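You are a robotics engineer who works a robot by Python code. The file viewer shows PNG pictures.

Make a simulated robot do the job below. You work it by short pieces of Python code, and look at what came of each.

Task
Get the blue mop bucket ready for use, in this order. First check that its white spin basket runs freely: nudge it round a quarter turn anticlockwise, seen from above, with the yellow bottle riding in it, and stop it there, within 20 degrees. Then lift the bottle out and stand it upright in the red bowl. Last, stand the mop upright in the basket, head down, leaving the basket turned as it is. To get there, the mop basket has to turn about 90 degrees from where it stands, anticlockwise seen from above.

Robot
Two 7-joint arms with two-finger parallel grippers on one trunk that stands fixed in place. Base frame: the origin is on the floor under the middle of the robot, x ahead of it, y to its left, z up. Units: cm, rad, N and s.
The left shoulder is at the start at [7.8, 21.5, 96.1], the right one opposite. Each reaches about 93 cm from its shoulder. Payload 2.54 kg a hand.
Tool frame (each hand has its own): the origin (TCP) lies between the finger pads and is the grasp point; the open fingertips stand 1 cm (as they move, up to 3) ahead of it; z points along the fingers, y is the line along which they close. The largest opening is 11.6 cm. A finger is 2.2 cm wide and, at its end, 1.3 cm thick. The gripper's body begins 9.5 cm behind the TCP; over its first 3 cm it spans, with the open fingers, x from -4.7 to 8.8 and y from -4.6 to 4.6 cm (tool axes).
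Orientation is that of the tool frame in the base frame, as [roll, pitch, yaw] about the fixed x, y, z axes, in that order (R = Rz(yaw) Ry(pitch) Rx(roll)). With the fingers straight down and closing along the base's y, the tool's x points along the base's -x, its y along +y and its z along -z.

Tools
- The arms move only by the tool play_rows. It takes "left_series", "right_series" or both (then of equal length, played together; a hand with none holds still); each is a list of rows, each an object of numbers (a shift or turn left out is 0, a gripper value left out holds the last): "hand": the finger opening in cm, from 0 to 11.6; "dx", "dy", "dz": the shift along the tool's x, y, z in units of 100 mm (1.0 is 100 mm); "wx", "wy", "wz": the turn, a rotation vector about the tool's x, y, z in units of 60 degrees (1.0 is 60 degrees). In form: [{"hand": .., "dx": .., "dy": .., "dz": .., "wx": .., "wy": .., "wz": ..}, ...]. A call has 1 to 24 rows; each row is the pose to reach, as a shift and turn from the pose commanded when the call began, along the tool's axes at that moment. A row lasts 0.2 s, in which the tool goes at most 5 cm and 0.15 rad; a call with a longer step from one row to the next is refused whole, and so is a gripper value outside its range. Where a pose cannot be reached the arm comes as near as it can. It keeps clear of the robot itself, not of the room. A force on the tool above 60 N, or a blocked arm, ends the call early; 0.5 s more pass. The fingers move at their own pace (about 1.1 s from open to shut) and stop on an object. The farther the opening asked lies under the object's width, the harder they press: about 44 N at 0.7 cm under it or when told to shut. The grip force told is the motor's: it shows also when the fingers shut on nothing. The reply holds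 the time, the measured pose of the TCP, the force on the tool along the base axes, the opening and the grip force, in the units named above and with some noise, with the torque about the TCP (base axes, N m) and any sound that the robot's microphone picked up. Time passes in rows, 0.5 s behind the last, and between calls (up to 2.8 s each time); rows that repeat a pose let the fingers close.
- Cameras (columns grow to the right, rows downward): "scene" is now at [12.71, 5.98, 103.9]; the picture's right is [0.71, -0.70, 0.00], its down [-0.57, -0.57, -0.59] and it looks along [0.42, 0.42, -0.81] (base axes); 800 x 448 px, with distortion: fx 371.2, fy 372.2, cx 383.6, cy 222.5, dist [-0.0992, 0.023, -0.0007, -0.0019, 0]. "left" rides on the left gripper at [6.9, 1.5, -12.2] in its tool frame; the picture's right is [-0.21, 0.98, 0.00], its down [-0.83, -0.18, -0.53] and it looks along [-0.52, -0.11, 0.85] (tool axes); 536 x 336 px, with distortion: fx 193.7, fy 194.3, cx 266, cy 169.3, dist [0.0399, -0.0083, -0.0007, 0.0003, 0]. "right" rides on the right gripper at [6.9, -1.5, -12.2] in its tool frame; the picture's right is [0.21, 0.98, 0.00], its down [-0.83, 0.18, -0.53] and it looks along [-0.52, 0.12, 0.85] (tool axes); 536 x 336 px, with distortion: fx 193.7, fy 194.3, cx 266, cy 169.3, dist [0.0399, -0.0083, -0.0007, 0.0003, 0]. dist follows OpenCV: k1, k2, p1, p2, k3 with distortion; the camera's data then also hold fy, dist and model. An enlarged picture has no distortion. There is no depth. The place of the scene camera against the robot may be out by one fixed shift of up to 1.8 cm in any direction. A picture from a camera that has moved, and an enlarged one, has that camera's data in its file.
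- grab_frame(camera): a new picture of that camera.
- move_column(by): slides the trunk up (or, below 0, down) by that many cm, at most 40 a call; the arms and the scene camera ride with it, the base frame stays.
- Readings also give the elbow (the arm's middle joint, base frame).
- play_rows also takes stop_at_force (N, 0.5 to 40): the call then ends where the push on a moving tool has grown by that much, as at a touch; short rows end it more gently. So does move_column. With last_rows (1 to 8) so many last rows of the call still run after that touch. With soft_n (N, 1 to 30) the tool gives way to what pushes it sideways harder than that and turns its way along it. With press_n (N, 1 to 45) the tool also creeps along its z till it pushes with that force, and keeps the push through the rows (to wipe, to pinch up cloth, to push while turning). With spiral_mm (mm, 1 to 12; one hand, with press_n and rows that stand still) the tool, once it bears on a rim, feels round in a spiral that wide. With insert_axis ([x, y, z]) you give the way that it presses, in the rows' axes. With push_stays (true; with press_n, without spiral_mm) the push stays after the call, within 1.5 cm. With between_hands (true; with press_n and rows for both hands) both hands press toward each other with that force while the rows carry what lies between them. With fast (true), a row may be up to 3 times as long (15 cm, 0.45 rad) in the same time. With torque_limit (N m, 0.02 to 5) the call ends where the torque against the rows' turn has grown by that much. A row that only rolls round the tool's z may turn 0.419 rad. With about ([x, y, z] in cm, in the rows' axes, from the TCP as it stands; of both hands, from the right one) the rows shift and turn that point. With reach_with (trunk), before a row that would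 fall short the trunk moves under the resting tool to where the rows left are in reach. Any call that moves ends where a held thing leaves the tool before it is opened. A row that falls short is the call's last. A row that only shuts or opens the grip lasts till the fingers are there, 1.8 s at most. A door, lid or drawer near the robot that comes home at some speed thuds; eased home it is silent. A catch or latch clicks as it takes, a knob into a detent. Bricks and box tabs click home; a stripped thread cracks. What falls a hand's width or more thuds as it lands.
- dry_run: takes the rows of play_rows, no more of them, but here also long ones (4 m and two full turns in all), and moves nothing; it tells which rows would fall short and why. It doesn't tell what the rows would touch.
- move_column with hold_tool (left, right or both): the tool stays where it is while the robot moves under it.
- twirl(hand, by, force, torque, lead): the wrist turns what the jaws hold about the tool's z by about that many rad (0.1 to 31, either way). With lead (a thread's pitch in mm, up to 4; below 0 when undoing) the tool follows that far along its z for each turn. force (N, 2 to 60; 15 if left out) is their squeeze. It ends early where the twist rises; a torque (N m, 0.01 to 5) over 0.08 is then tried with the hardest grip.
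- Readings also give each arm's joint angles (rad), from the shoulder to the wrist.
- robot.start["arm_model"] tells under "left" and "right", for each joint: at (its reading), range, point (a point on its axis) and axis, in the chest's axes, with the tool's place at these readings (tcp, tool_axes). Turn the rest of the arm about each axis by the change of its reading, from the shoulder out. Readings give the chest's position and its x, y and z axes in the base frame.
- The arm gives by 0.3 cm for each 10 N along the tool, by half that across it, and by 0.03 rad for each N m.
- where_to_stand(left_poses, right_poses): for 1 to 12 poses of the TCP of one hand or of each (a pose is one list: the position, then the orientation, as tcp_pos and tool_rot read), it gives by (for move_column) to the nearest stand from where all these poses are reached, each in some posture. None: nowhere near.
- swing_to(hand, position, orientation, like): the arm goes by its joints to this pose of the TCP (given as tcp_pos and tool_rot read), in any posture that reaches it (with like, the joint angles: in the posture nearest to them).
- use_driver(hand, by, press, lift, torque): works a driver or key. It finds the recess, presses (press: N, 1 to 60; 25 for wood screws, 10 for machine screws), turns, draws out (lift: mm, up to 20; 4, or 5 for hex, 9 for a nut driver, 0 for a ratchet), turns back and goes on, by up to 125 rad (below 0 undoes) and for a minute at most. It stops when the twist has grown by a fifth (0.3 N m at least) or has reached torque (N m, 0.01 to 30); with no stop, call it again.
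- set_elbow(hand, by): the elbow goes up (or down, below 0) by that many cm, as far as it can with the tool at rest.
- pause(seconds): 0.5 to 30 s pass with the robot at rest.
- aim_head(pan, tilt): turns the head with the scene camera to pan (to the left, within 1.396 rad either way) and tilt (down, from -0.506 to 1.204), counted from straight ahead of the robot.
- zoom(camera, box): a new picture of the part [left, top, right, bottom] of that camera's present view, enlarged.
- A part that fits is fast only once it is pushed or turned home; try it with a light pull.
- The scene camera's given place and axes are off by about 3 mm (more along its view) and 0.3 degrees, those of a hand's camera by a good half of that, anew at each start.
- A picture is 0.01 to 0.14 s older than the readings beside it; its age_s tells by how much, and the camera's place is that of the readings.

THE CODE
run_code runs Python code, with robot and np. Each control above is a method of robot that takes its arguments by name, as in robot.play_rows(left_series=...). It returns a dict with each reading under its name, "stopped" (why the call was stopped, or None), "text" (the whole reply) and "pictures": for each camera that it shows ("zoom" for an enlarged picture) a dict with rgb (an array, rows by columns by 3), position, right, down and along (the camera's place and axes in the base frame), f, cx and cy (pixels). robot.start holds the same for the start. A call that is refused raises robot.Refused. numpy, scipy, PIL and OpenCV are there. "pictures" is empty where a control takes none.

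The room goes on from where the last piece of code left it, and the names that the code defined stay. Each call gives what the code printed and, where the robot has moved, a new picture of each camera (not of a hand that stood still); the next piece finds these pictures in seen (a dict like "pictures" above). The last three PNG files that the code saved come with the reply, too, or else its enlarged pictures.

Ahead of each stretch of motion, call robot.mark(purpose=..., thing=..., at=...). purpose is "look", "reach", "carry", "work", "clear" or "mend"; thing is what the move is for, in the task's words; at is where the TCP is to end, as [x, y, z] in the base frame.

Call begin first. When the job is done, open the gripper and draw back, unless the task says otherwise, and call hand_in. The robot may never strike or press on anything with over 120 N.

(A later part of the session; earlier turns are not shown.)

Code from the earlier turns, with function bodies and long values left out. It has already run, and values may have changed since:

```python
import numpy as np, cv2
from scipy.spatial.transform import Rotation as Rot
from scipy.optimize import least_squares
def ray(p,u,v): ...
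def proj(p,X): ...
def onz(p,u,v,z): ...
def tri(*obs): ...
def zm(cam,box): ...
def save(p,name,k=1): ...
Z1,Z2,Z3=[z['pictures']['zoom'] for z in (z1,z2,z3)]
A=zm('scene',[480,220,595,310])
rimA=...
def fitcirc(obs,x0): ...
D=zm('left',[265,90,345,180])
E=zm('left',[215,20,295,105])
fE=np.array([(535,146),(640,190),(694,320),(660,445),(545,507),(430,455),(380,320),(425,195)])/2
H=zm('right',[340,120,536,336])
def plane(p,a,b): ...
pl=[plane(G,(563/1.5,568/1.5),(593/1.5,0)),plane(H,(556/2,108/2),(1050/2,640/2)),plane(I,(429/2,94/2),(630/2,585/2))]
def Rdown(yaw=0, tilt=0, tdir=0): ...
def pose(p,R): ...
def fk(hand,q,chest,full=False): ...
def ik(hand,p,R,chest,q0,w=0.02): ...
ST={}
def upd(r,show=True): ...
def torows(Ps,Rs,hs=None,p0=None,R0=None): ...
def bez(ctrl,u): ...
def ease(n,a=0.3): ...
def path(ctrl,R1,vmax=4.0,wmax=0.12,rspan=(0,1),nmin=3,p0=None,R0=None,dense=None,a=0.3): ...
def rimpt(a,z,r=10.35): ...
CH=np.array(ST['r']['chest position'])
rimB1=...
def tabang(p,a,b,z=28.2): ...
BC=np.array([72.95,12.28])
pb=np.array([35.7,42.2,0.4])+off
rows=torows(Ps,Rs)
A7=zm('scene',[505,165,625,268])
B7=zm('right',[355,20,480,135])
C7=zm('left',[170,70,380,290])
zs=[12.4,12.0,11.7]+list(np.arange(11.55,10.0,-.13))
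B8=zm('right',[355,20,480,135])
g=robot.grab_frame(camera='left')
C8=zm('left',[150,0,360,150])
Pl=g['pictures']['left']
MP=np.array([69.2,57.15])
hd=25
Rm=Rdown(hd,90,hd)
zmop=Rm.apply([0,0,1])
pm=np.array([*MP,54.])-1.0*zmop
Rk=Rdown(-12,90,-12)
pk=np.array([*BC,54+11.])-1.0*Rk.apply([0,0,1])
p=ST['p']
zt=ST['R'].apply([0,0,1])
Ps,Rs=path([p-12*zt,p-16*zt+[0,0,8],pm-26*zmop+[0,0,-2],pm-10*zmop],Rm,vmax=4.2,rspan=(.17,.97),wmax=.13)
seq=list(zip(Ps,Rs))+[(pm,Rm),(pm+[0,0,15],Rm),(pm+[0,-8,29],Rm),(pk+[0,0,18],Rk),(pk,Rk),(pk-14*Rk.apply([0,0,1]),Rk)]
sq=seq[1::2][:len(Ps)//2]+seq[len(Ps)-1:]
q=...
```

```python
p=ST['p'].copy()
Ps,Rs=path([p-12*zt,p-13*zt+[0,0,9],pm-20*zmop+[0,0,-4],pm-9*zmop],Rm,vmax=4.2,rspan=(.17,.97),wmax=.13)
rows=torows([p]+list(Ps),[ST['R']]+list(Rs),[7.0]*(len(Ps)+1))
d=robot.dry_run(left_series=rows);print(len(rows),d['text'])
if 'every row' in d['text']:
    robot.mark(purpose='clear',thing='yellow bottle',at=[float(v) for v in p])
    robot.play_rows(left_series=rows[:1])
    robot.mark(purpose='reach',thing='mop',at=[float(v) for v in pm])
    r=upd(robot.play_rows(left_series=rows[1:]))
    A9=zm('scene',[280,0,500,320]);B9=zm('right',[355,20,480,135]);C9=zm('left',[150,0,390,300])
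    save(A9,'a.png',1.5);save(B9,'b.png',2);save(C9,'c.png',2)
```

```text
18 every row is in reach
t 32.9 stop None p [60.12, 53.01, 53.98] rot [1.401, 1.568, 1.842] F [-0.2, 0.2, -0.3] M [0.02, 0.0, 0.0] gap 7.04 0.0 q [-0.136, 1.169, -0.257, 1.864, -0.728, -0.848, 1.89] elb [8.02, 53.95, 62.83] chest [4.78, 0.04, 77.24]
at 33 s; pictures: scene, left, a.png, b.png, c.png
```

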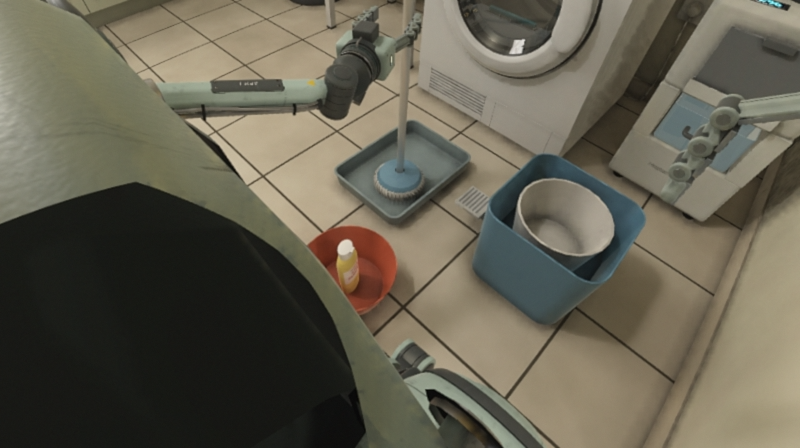

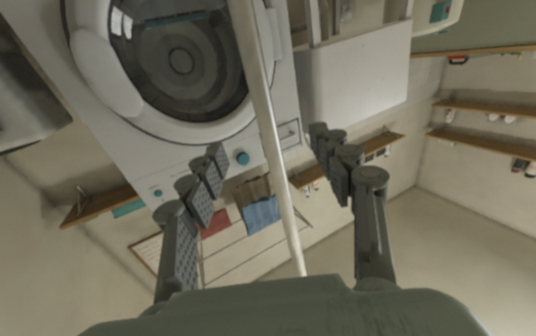

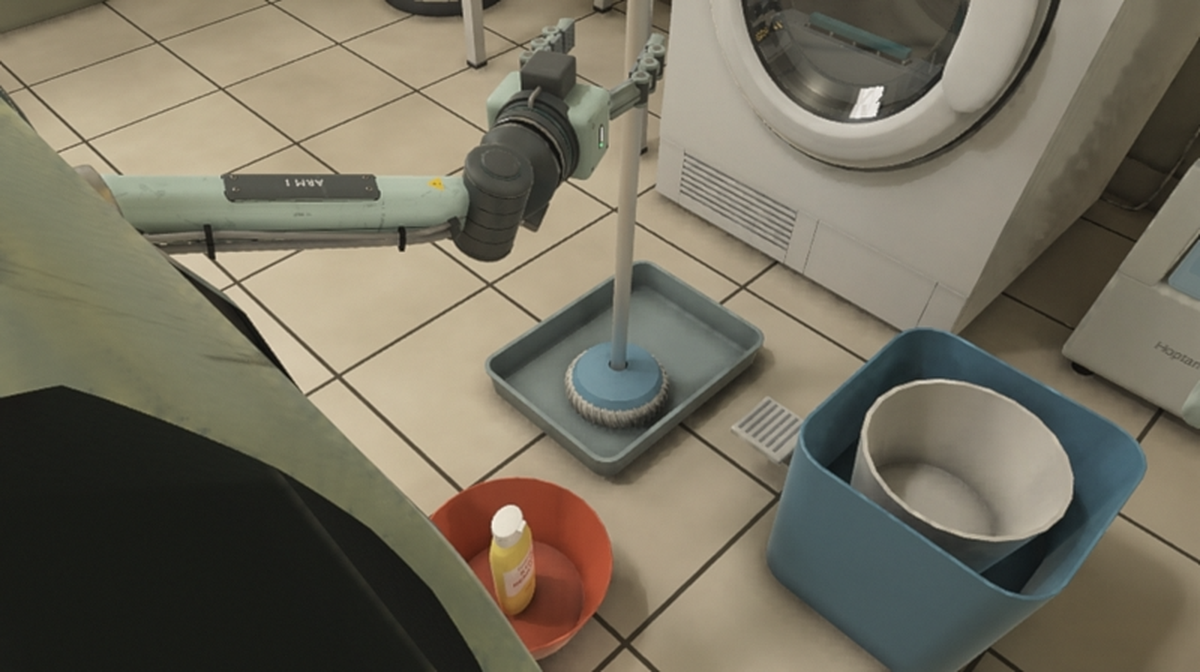

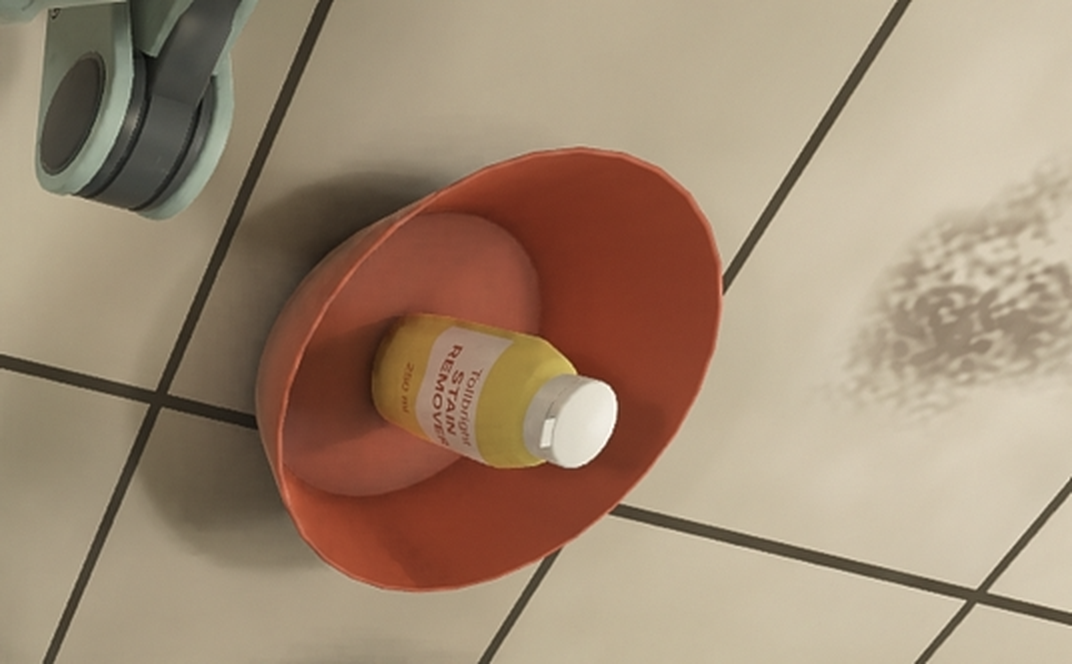

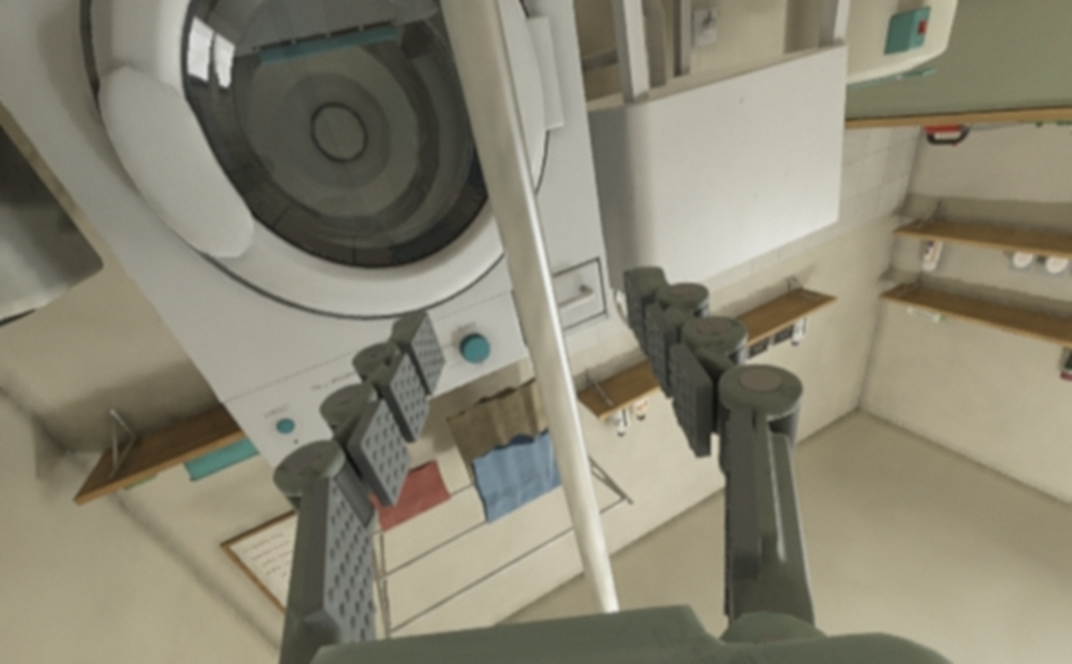

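```python
H9=zm('right',[350,130,536,336]);save(H9,'b.png',2)
pl2=[plane(C9,(469/2,0),(604/2,606/2)),pl[1]]
for z in (7,54,80):
    M=np.array([n[:2] for n,_ in pl2]);b=np.array([d-n[2]*z for n,d in pl2]);x=np.linalg.solve(M,b);print(z,x.round(2),ST['R'].inv().apply(np.r_[x,z]-ST['p']).round(2))
print(proj(H9,[[*MP,7],[*MP,54],[*MP,70]])*2)
print('head R',[np.hypot(*(onz(D,u/2,v/2,2.0)[:2]-[68.6,57.25])).round(2) for u,v in [(395,320),(635,298),(520,195),(510,426)]])
```

```text
7 [69.39 57.57] [4.699e+01 4.000e-02 1.031e+01]
54 [69.45 57.41] [-0.02  0.   10.31]
80 [69.47 57.33] [-2.602e+01 -2.000e-02  1.031e+01]
[[ 592.56473873  150.15496521]
 [ 942.19866337  524.59981946]
 [1260.11342106  865.07463245]]
head R [np.float64(7.8), np.float64(7.9), np.float64(7.87), np.float64(8.21)]
at 33 s; pictures: b.png
```

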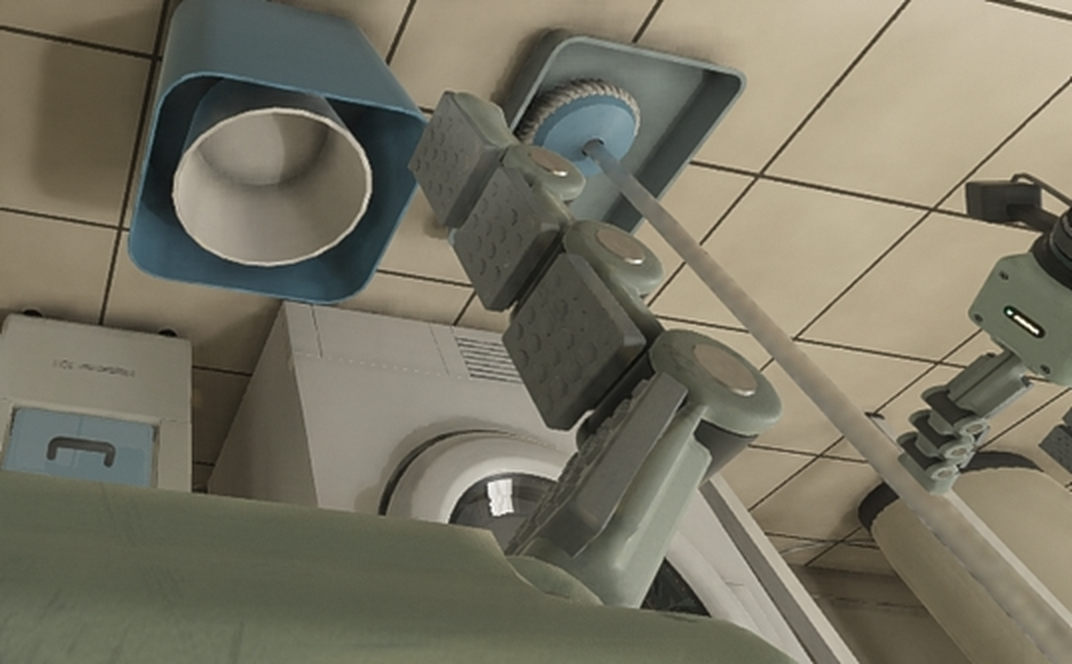

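```python
MP=np.array([69.2,57.28]);pm=np.array([*MP,54.])-1.1*zmop
robot.mark(purpose='reach',thing='mop',at=[float(v) for v in pm])
Ps,Rs=path([pm],Rm,vmax=2.2,a=.45)
rows=torows(list(Ps)+[pm],list(Rs)+[Rm],[7.0]*len(Ps)+[0])
r=upd(robot.play_rows(left_series=rows));print(pm)
A10=zm('scene',[280,0,500,320]);H10=zm('right',[350,130,536,336]);C10=zm('left',[150,0,390,300])
save(A10,'a.png',1.5);save(H10,'b.png',2);save(C10,'c.png',2)
```

```text
t 35.7 stop None p [68.17, 56.62, 54.14] rot [2.035, 1.569, 2.469] F [-0.9, 1.0, 0.4] M [0.03, -0.02, 0.01] gap 2.06 43.8 q [0.208, 1.026, -0.372, 1.555, -0.703, -0.62, 1.778] elb [13.25, 51.21, 59.13] chest [4.78, 0.04, 77.2]
[68.20306143 56.81511991 54.        ]
at 36 s; pictures: scene, left, a.png, b.png, c.png
```

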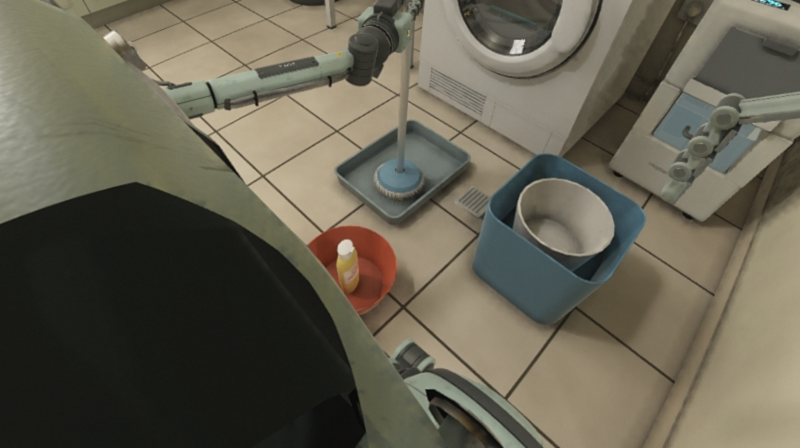

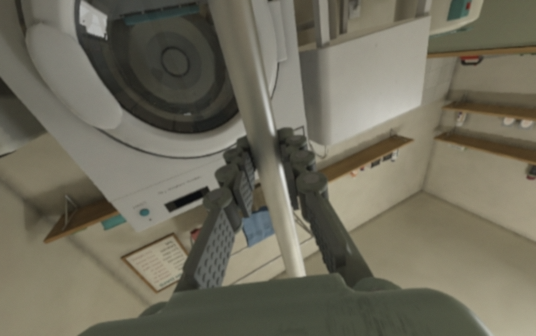

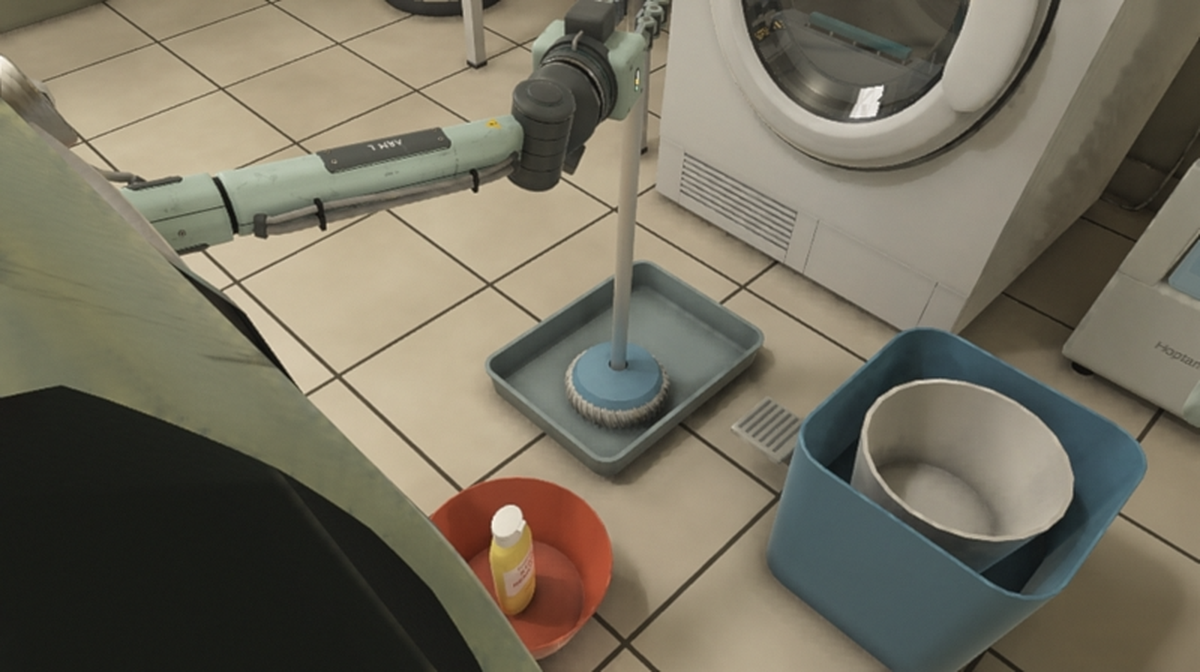

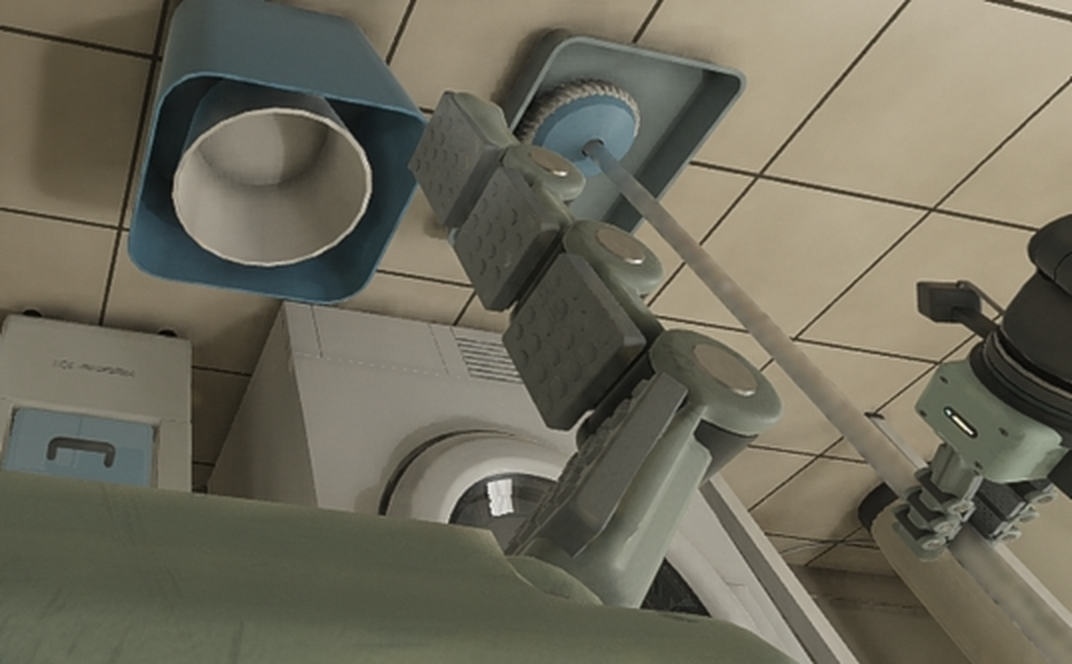

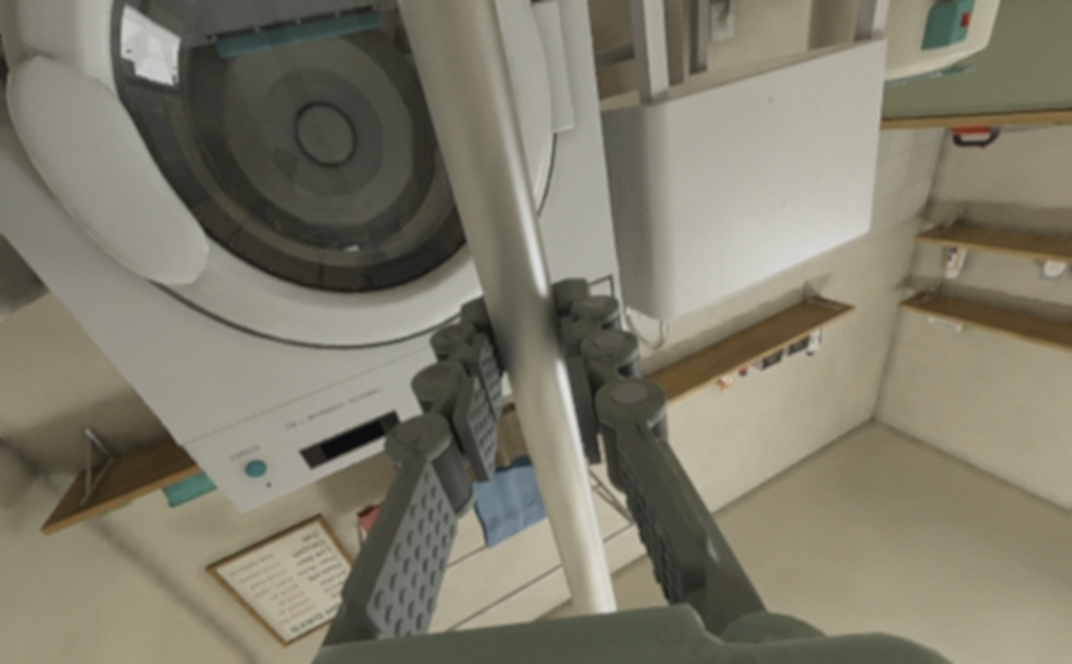

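```python
p0=ST['p'].copy();Rh=ST['R'];dR=Rot.from_euler('z',-37,degrees=True);Rk=dR*Rh
offm=dR.apply(p0-np.array([*MP,0.4]))
pk=np.array([*BC,11.4])+offm;pu=pk+[0,0,15.5]
Ps,Rs=path([p0+[0,0,14],p0+[0,0,28],p0+[1,-6,36],pu+[0,20,8],pu+[0,2,7],pu+[0,0,4],pu],Rk,vmax=4.0,rspan=(.25,.92),a=.35)
for p in Ps: print(p.round(1),'bottom',round(p[2]-53.7,1))
rows=torows(Ps,Rs);d=robot.dry_run(left_series=rows[:24]);print(len(rows),d['text'])
ok=all(p[2]-53.7>28.5 for p in Ps if 17<p[1]<37)
if ok and len(rows)<=24 and 'every row' in d['text']:
    robot.mark(purpose='carry',thing='mop',at=[float(v) for v in pk])
    r=upd(robot.play_rows(left_series=rows))
    A11=zm('scene',[505,165,625,268]);B11=zm('right',[250,152,330,220]);C11=zm('left',[150,0,390,300])
    save(A11,'a.png',1.5);save(B11,'b.png',2);save(C11,'c.png',2)
```

```text
[68.2 56.6 54.5] bottom 0.8
[68.2 56.6 55.6] bottom 1.9
[68.2 56.6 57.4] bottom 3.7
[68.2 56.6 59.7] bottom 6.0
[68.2 56.5 62.7] bottom 9.0
[68.2 56.2 66. ] bottom 12.3
[68.3 55.7 69.6] bottom 15.9
[68.5 54.7 73.4] bottom 19.7
[68.7 53.1 76.9] bottom 23.2
[69.  50.7 80.1] bottom 26.4
[69.3 47.8 82.6] bottom 28.9
[69.7 44.3 84.4] bottom 30.7
[70.  40.6 85.7] bottom 32.0
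[70.4 36.8 86.5] bottom 32.8
[70.7 32.9 86.9] bottom 33.2
[71. 29. 87.] bottom 33.3
[71.2 25.2 86.9] bottom 33.2
[71.4 21.5 86.4] bottom 32.7
[71.6 18.3 85.8] bottom 32.1
[71.7 15.5 84.8] bottom 31.1
[71.7 13.5 83.5] bottom 29.8
[71.7 12.6 82.1] bottom 28.4
[71.7 12.4 81. ] bottom 27.3
[71.7 12.4 80.6] bottom 26.9
24 every row is in reach
t 41.0 stop None p [71.56, 12.38, 80.57] rot [-3.089, 1.564, 2.981] F [-0.2, 1.1, -4.5] M [-0.07, -0.11, 0.03] gap 2.06 44.1 q [1.018, 0.66, -0.759, 1.979, 0.173, -0.983, 0.878] elb [32.71, 41.85, 63.19] chest [4.8, 0.04, 77.19]
at 41 s; pictures: scene, left, a.png, b.png, c.png
```

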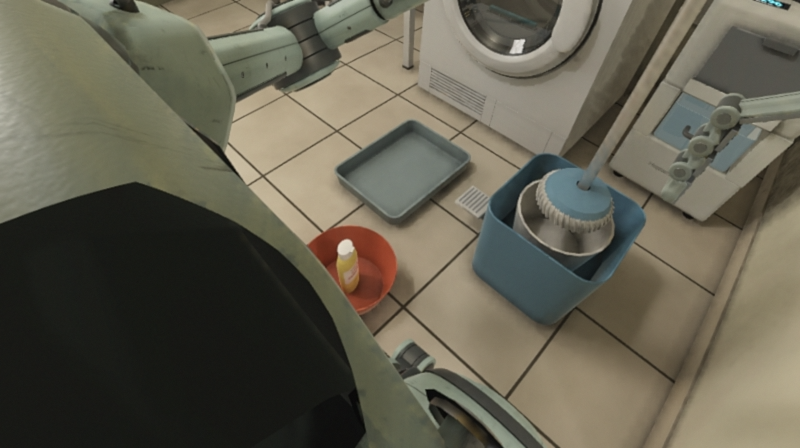

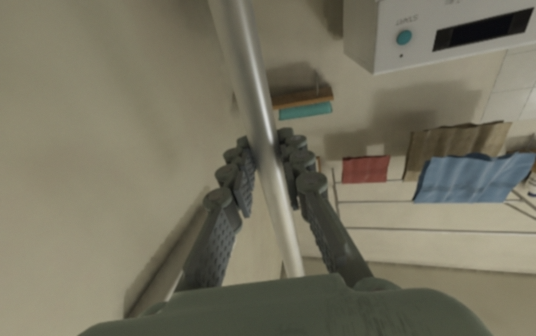

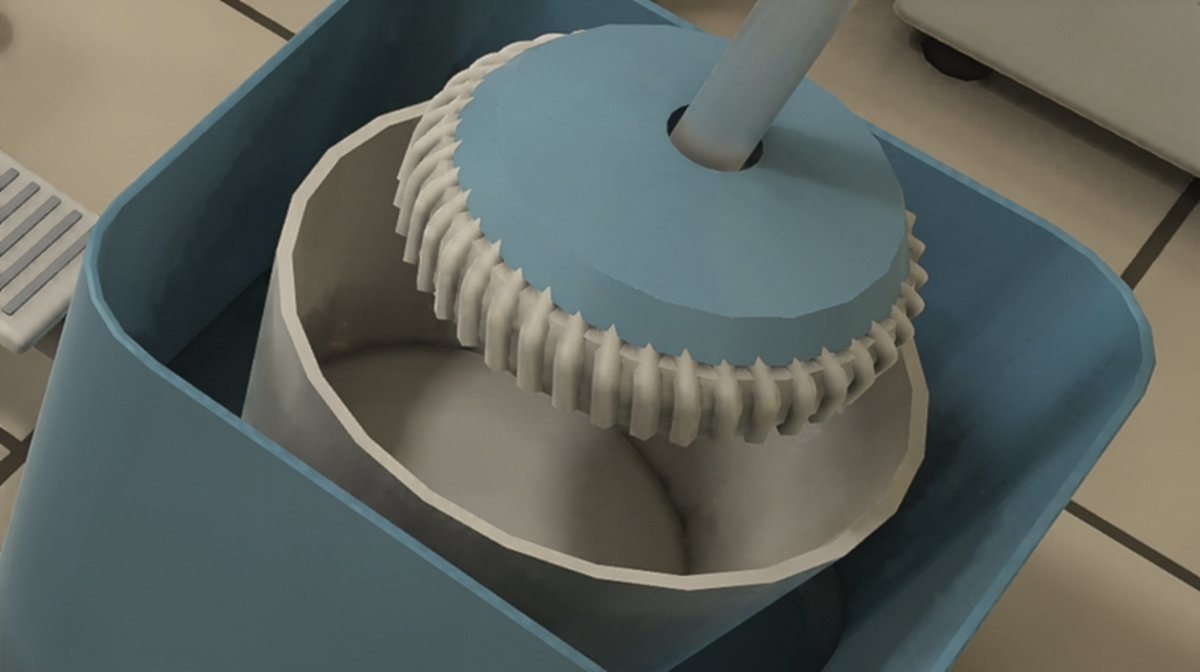

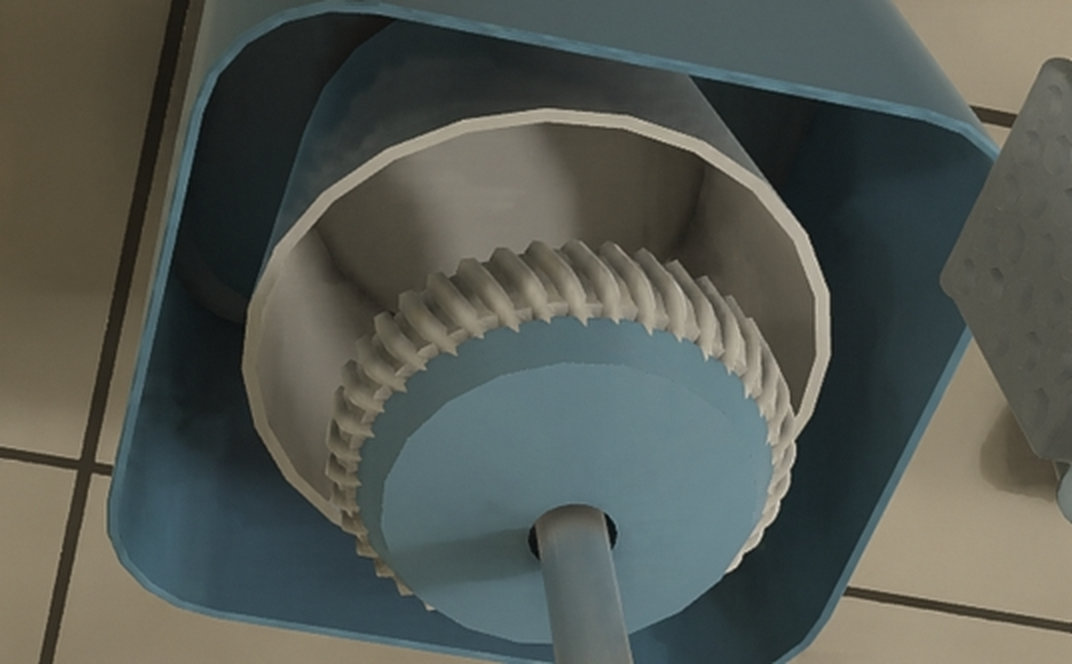

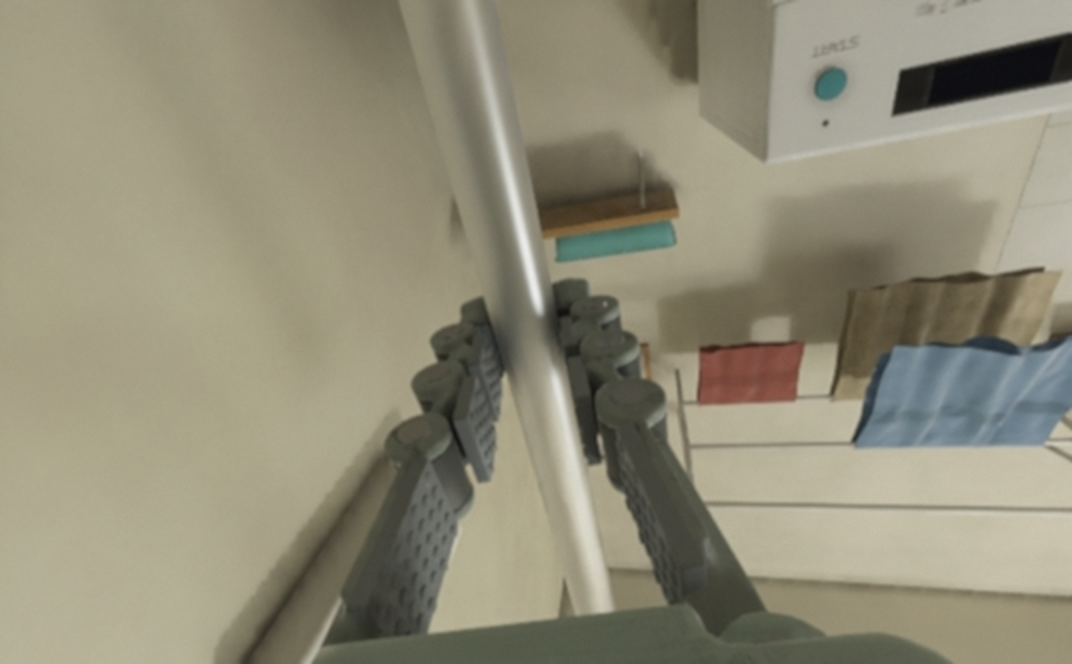

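```python
def circ(p,pts,z):
    P=np.array([onz(p,u,v,z) for u,v in pts]);o=least_squares(lambda x:np.hypot(*(P[:,:2]-x[:2]).T)-x[2],[P[:,0].mean(),P[:,1].mean(),8]);return o.x
rimA7=np.array([(517,92),(597,100),(674,123),(749,160),(816,209),(872,266),(911,330),(929,396),(924,458),(896,515),(845,557),(774,583),(689,591),(597,579),(505,548),(423,502),(357,444),(308,381),(280,315),(276,252),(293,196),(328,149),(379,115),(444,96)])/1.5
cA=circ(A7,rimA7,23.45);cB=circ(B11,rimB1+[0,1],23.45);print(cA,cB)
zt0=tri((D,524/2,338/2),(Z2,394,156),(H,556/2,108/2),(H9,593/2,148/2),(A9,619/1.5,365/1.5));print(zt0)
for z in (32,32.5,33,33.5):
    a=onz(A11,715/1.5,137/1.5,z)[:2]-cA[:2];b=onz(B11,573/2,536/2,z)[:2]-cB[:2]
    print(z,a.round(2),b.round(2),circ(B11,np.array([(570,362),(660,372),(735,412),(772,480),(755,545),(690,605),(520,642),(430,606),(382,535),(408,440),(480,385)])/2,z).round(2))
print('tray disc',[circ(D,np.array([(530,240),(590,260),(620,315),(600,375),(510,417),(450,390),(427,330),(455,270)])/2,z).round(2) for z in (6,7)])
for z in (5.5,6,6.5,7): print(z,onz(H9,593/2,148/2,z).round(2),onz(D,262,169,z).round(2),onz(A9,619/1.5,365/1.5,z).round(2))
hb=Rh.inv().apply(np.array([*MP,0.4])-p0);print('kin head',ST['p']+ST['R'].apply(hb))
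```

```text
[73.79062526 12.10948286 10.46947569] [73.2063382  12.2755377  10.57134357]
(array([68.97, 56.79,  7.24]), [0.86, 0.56, 0.12, 0.2, 0.56])
32 [0.6  0.12] [0.3  0.44] [72.43 12.43  6.09]
32.5 [0.02 0.06] [-0.14  0.24] [72.01 12.23  6.02]
33 [-0.57  0.01] [-0.58  0.05] [71.58 12.04  5.96]
33.5 [-1.15 -0.05] [-1.02 -0.15] [71.15 11.85  5.89]
tray disc [array([68.2 , 57.25,  6.01]), array([67.76, 57.14,  5.94])]
5.5 [69.63 58.34  5.5 ] [68.9  57.32  5.5 ] [70.65 57.54  5.5 ]
6 [69.38 57.9   6.  ] [68.68 57.27  6.  ] [70.28 57.21  6.  ]
6.5 [69.13 57.46  6.5 ] [68.45 57.21  6.5 ] [69.92 56.89  6.5 ]
7 [68.88 57.02  7.  ] [68.23 57.16  7.  ] [69.56 56.56  7.  ]
kin head [72.44308268 12.2504029  26.82348877]
at 41 s; pictures: none, as the robot has not moved
```

```python
pk=np.array([BC[0]-.05,BC[1]-.05,11.3])-Rk.apply(hb);print(pk)
robot.mark(purpose='carry',thing='mop',at=[float(v) for v in pk])
Ps,Rs=path([pk+[0,0,11],pk+[0,0,7],pk+[0,0,2.5]],Rk,vmax=2.2,rspan=(0,.5),a=.5)
r=upd(robot.play_rows(left_series=torows(Ps,Rs)))
print('kin head',ST['p']+ST['R'].apply(hb))
A12=zm('scene',[505,165,625,268]);B12=zm('right',[250,152,330,220])
save(A12,'a.png',1.5);save(B12,'b.png',2)
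```

```text
[71.68020751 12.32277004 65.04      ]
t 43.8 stop None p [71.83, 12.46, 67.65] rot [0.675, 1.564, 0.466] F [0.9, 0.2, -4.4] M [-0.11, -0.41, -0.05] gap 2.06 43.7 q [0.712, 0.651, -0.768, 1.937, -0.175, -0.761, 1.03] elb [27.38, 41.3, 56.22] chest [4.8, 0.04, 77.21]
kin head [73.40067625 12.44129552 13.91903382]
at 44 s; pictures: scene, left, a.png, b.png
```

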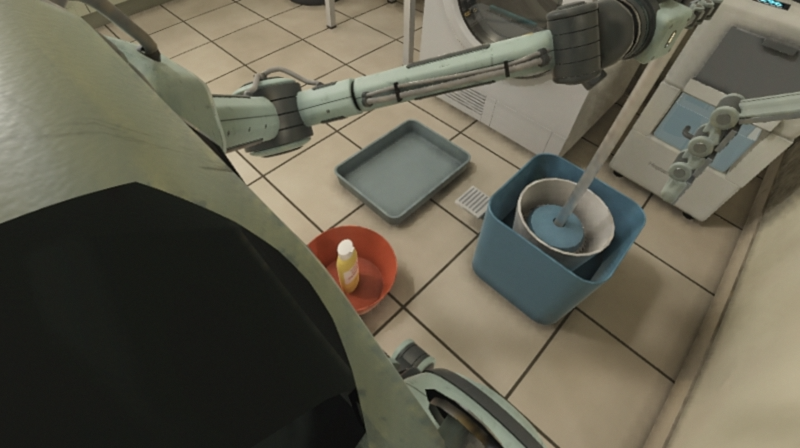

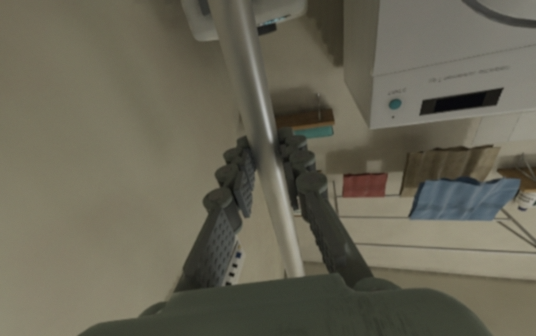

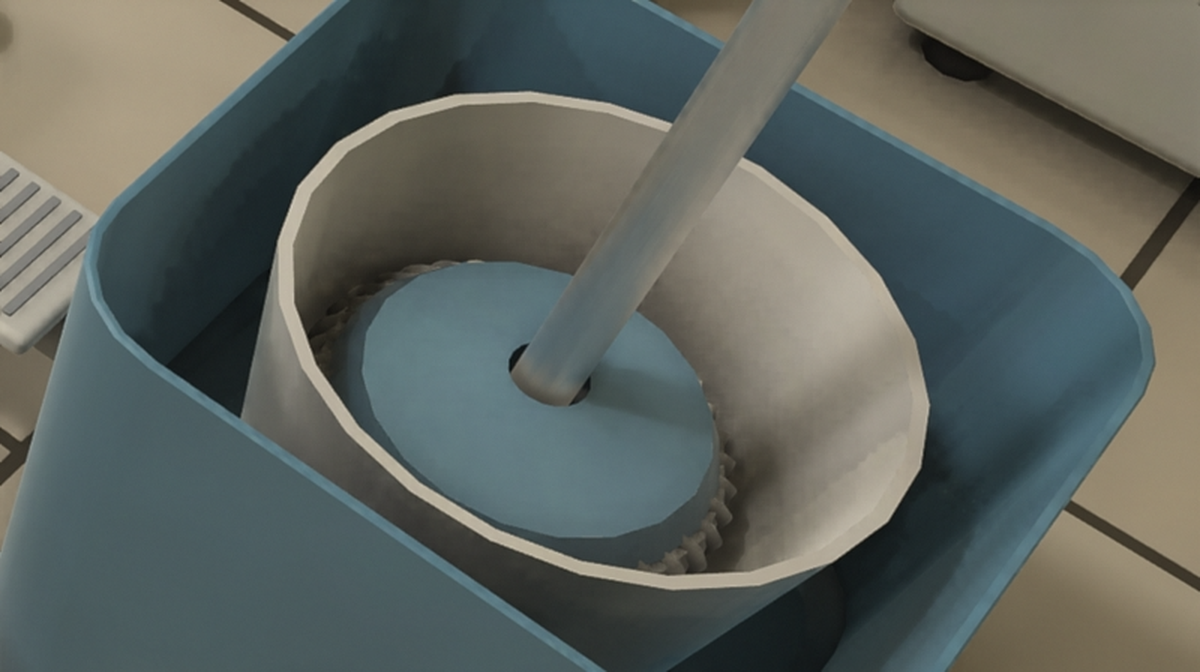

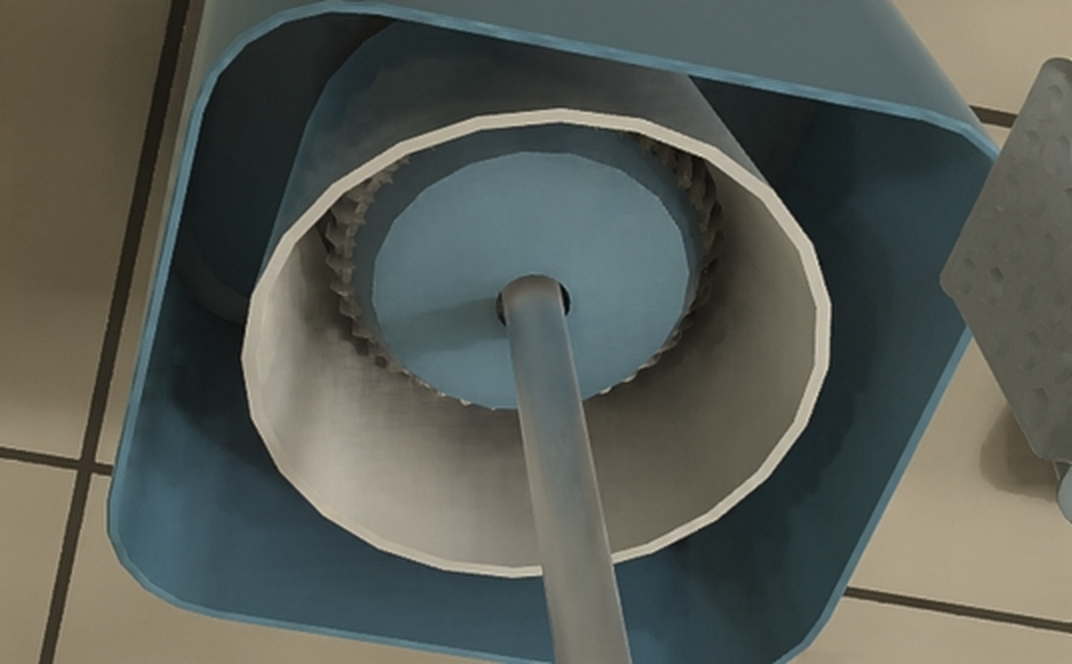

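```python
for z in (19.5,19.9,20.3,20.7):
    a=onz(A12,550/1.5,374/1.5,z)[:2]-cA[:2];b=onz(B12,534/2,305/2,z)[:2]-cB[:2];print(z,a.round(2),b.round(2))
def phase(p,pts,c):
    P=np.array([onz(p,u,v,23.45) for u,v in pts]);a=np.arctan2(P[:,1]-c[1],P[:,0]-c[0])
    return round(np.degrees(np.angle(np.exp(24j*a).mean()))/24,1)
print('phase',phase(A,rimA,circ(A,rimA,23.45)),phase(A7,rimA7,cA),phase(A12,np.array([(530,91),(610,102),(455,94),(388,111),(335,143),(297,188),(277,243),(675,590),(762,585),(583,576),(889,522),(930,406)])/1.5,cA))
print(ST['R'].as_matrix().round(4),Rk.as_matrix().round(4))
A13=zm('scene',[505,165,625,268]);B13=zm('right',[250,152,330,220]);C13=zm('left',[150,0,390,300])
print(np.abs(A13['rgb'].astype(int)-A12['rgb']).mean(),np.abs(B13['rgb'].astype(int)-B12['rgb']).mean())
save(A13,'a.png',1.5);save(B13,'b.png',2);save(C13,'c.png',2)
```

```text
19.5 [0.65 0.32] [0.29 0.47]
19.9 [0.27 0.28] [0.01 0.35]
20.3 [-0.11  0.24] [-0.26  0.23]
20.7 [-0.48  0.2 ] [-0.54  0.1 ]
phase -0.3 -1.3 -3.7
[[ 0.0061  0.2075  0.9782]
 [ 0.0031  0.9782 -0.2075]
 [-1.      0.0042  0.0053]] [[-4.000e-04  2.102e-01  9.777e-01]
 [ 1.700e-03  9.777e-01 -2.102e-01]
 [-1.000e+00  1.600e-03 -8.000e-04]]
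0.8145814732142858 5.870671117305041
at 44 s; pictures: a.png, b.png, c.png
```

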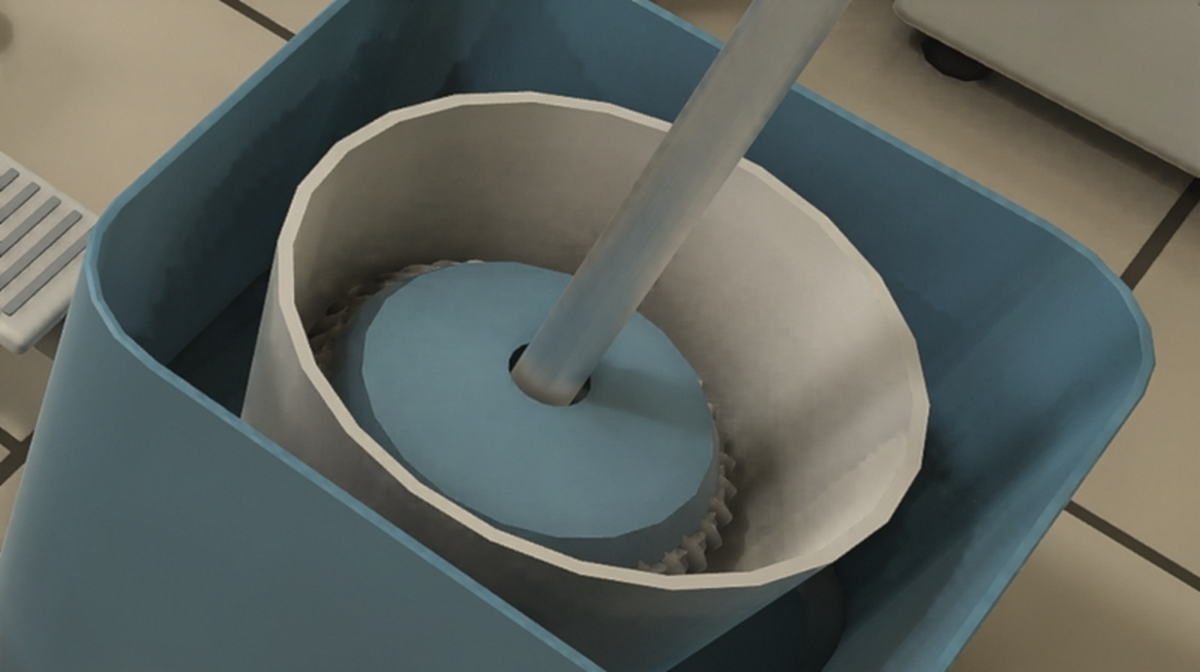

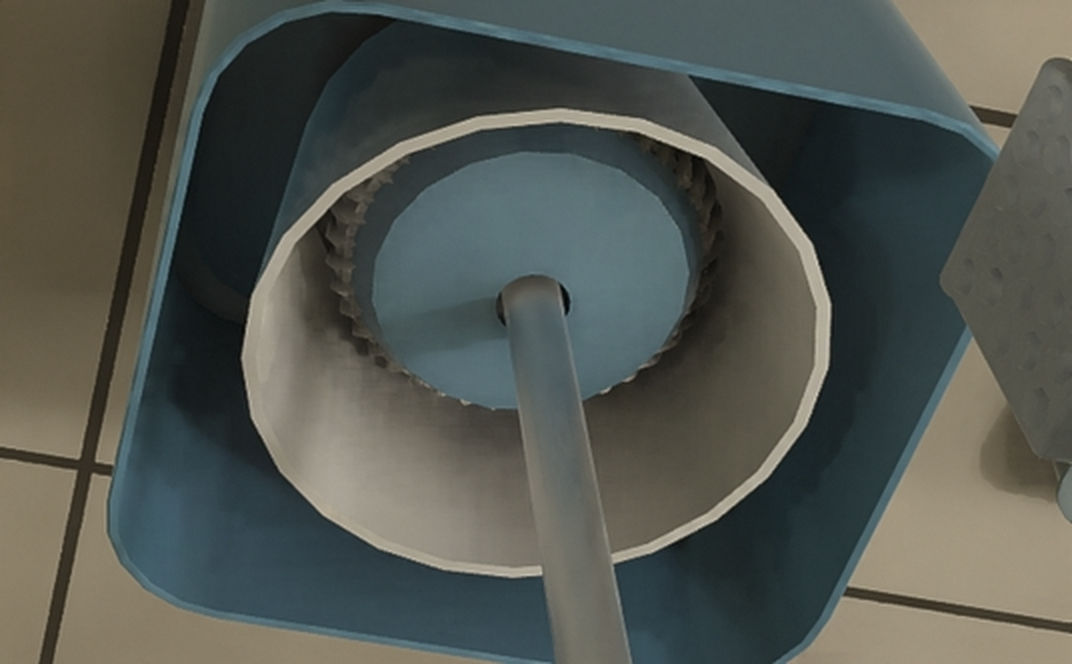

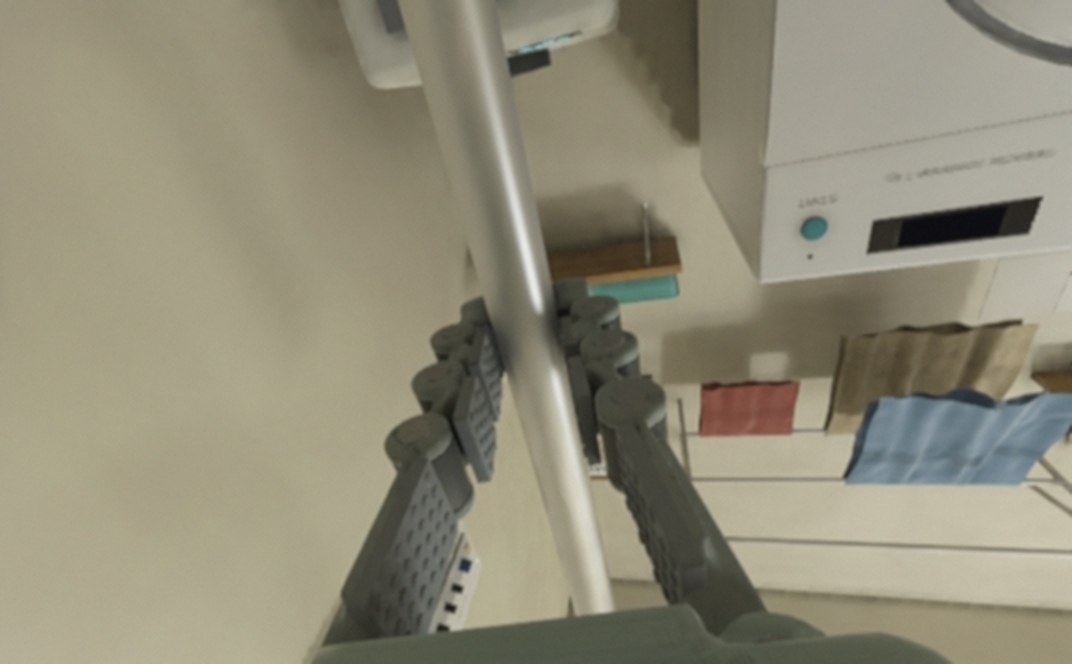

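```python
r=upd(robot.pause(seconds=0.5));print(r['text'])
print('kin head',ST['p']+ST['R'].apply(hb))
A14=zm('scene',[505,165,625,268]);B14=zm('right',[250,152,330,220])
save(A14,'a.png',1.5);save(B14,'b.png',2)
```

```text
t 44.3 stop None p [71.91, 12.36, 67.66] rot [0.242, 1.553, 0.025] F [0.2, -0.1, -4.7] M [0.02, 0.01, 0.02] gap 2.06 43.1 q [0.702, 0.646, -0.761, 1.934, -0.194, -0.749, 1.037] elb [27.49, 41.46, 55.91] chest [4.81, 0.05, 77.2]
time: 44.3
left_tcp_pos: [71.91, 12.36, 67.66]
left_tool_rot: [0.242, 1.553, 0.025]
left_wrist_force: [0.2, -0.1, -4.7]
left_mean force: [0.23, -0.09, -5.05]
left_moment: [0.02, 0.01, 0.02]
left_finger_gap: 2.06
left_grip_force: 43.1
left_joint angles: [0.702, 0.646, -0.761, 1.934, -0.194, -0.749, 1.037]
left_elbow: [27.49, 41.46, 55.91]
right_tcp_pos: [40.72, -3.49, 65.04]
right_tool_rot: [-3.141, 0.0, 3.141]
right_wrist_force: [0.0, 0.1, 1.1]
right_mean force: [-0.11, 0.03, -0.01]
right_moment: [0.0, 0.02, 0.01]
right_finger_gap: 11.6
right_grip_force: 0.0
right_joint angles: [2.367, 0.424, -2.054, 2.056, -0.948, 1.199, -1.808]
right_elbow: [31.18, -34.24, 99.86]
trunk travel left (down, up): [-0.8, 28.1]
chest position: [4.81, 0.05, 77.2]
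chest axes: [[1.0, 0.0, -0.0006], [0.0, 1.0, -0.0002], [0.0006, 0.0002, 1.0]]
head pan, tilt: [0.791, 0.937]
kin head [74.10872724 12.191155   13.9513304 ]
at 44 s; pictures: scene, left, a.png, b.png
```

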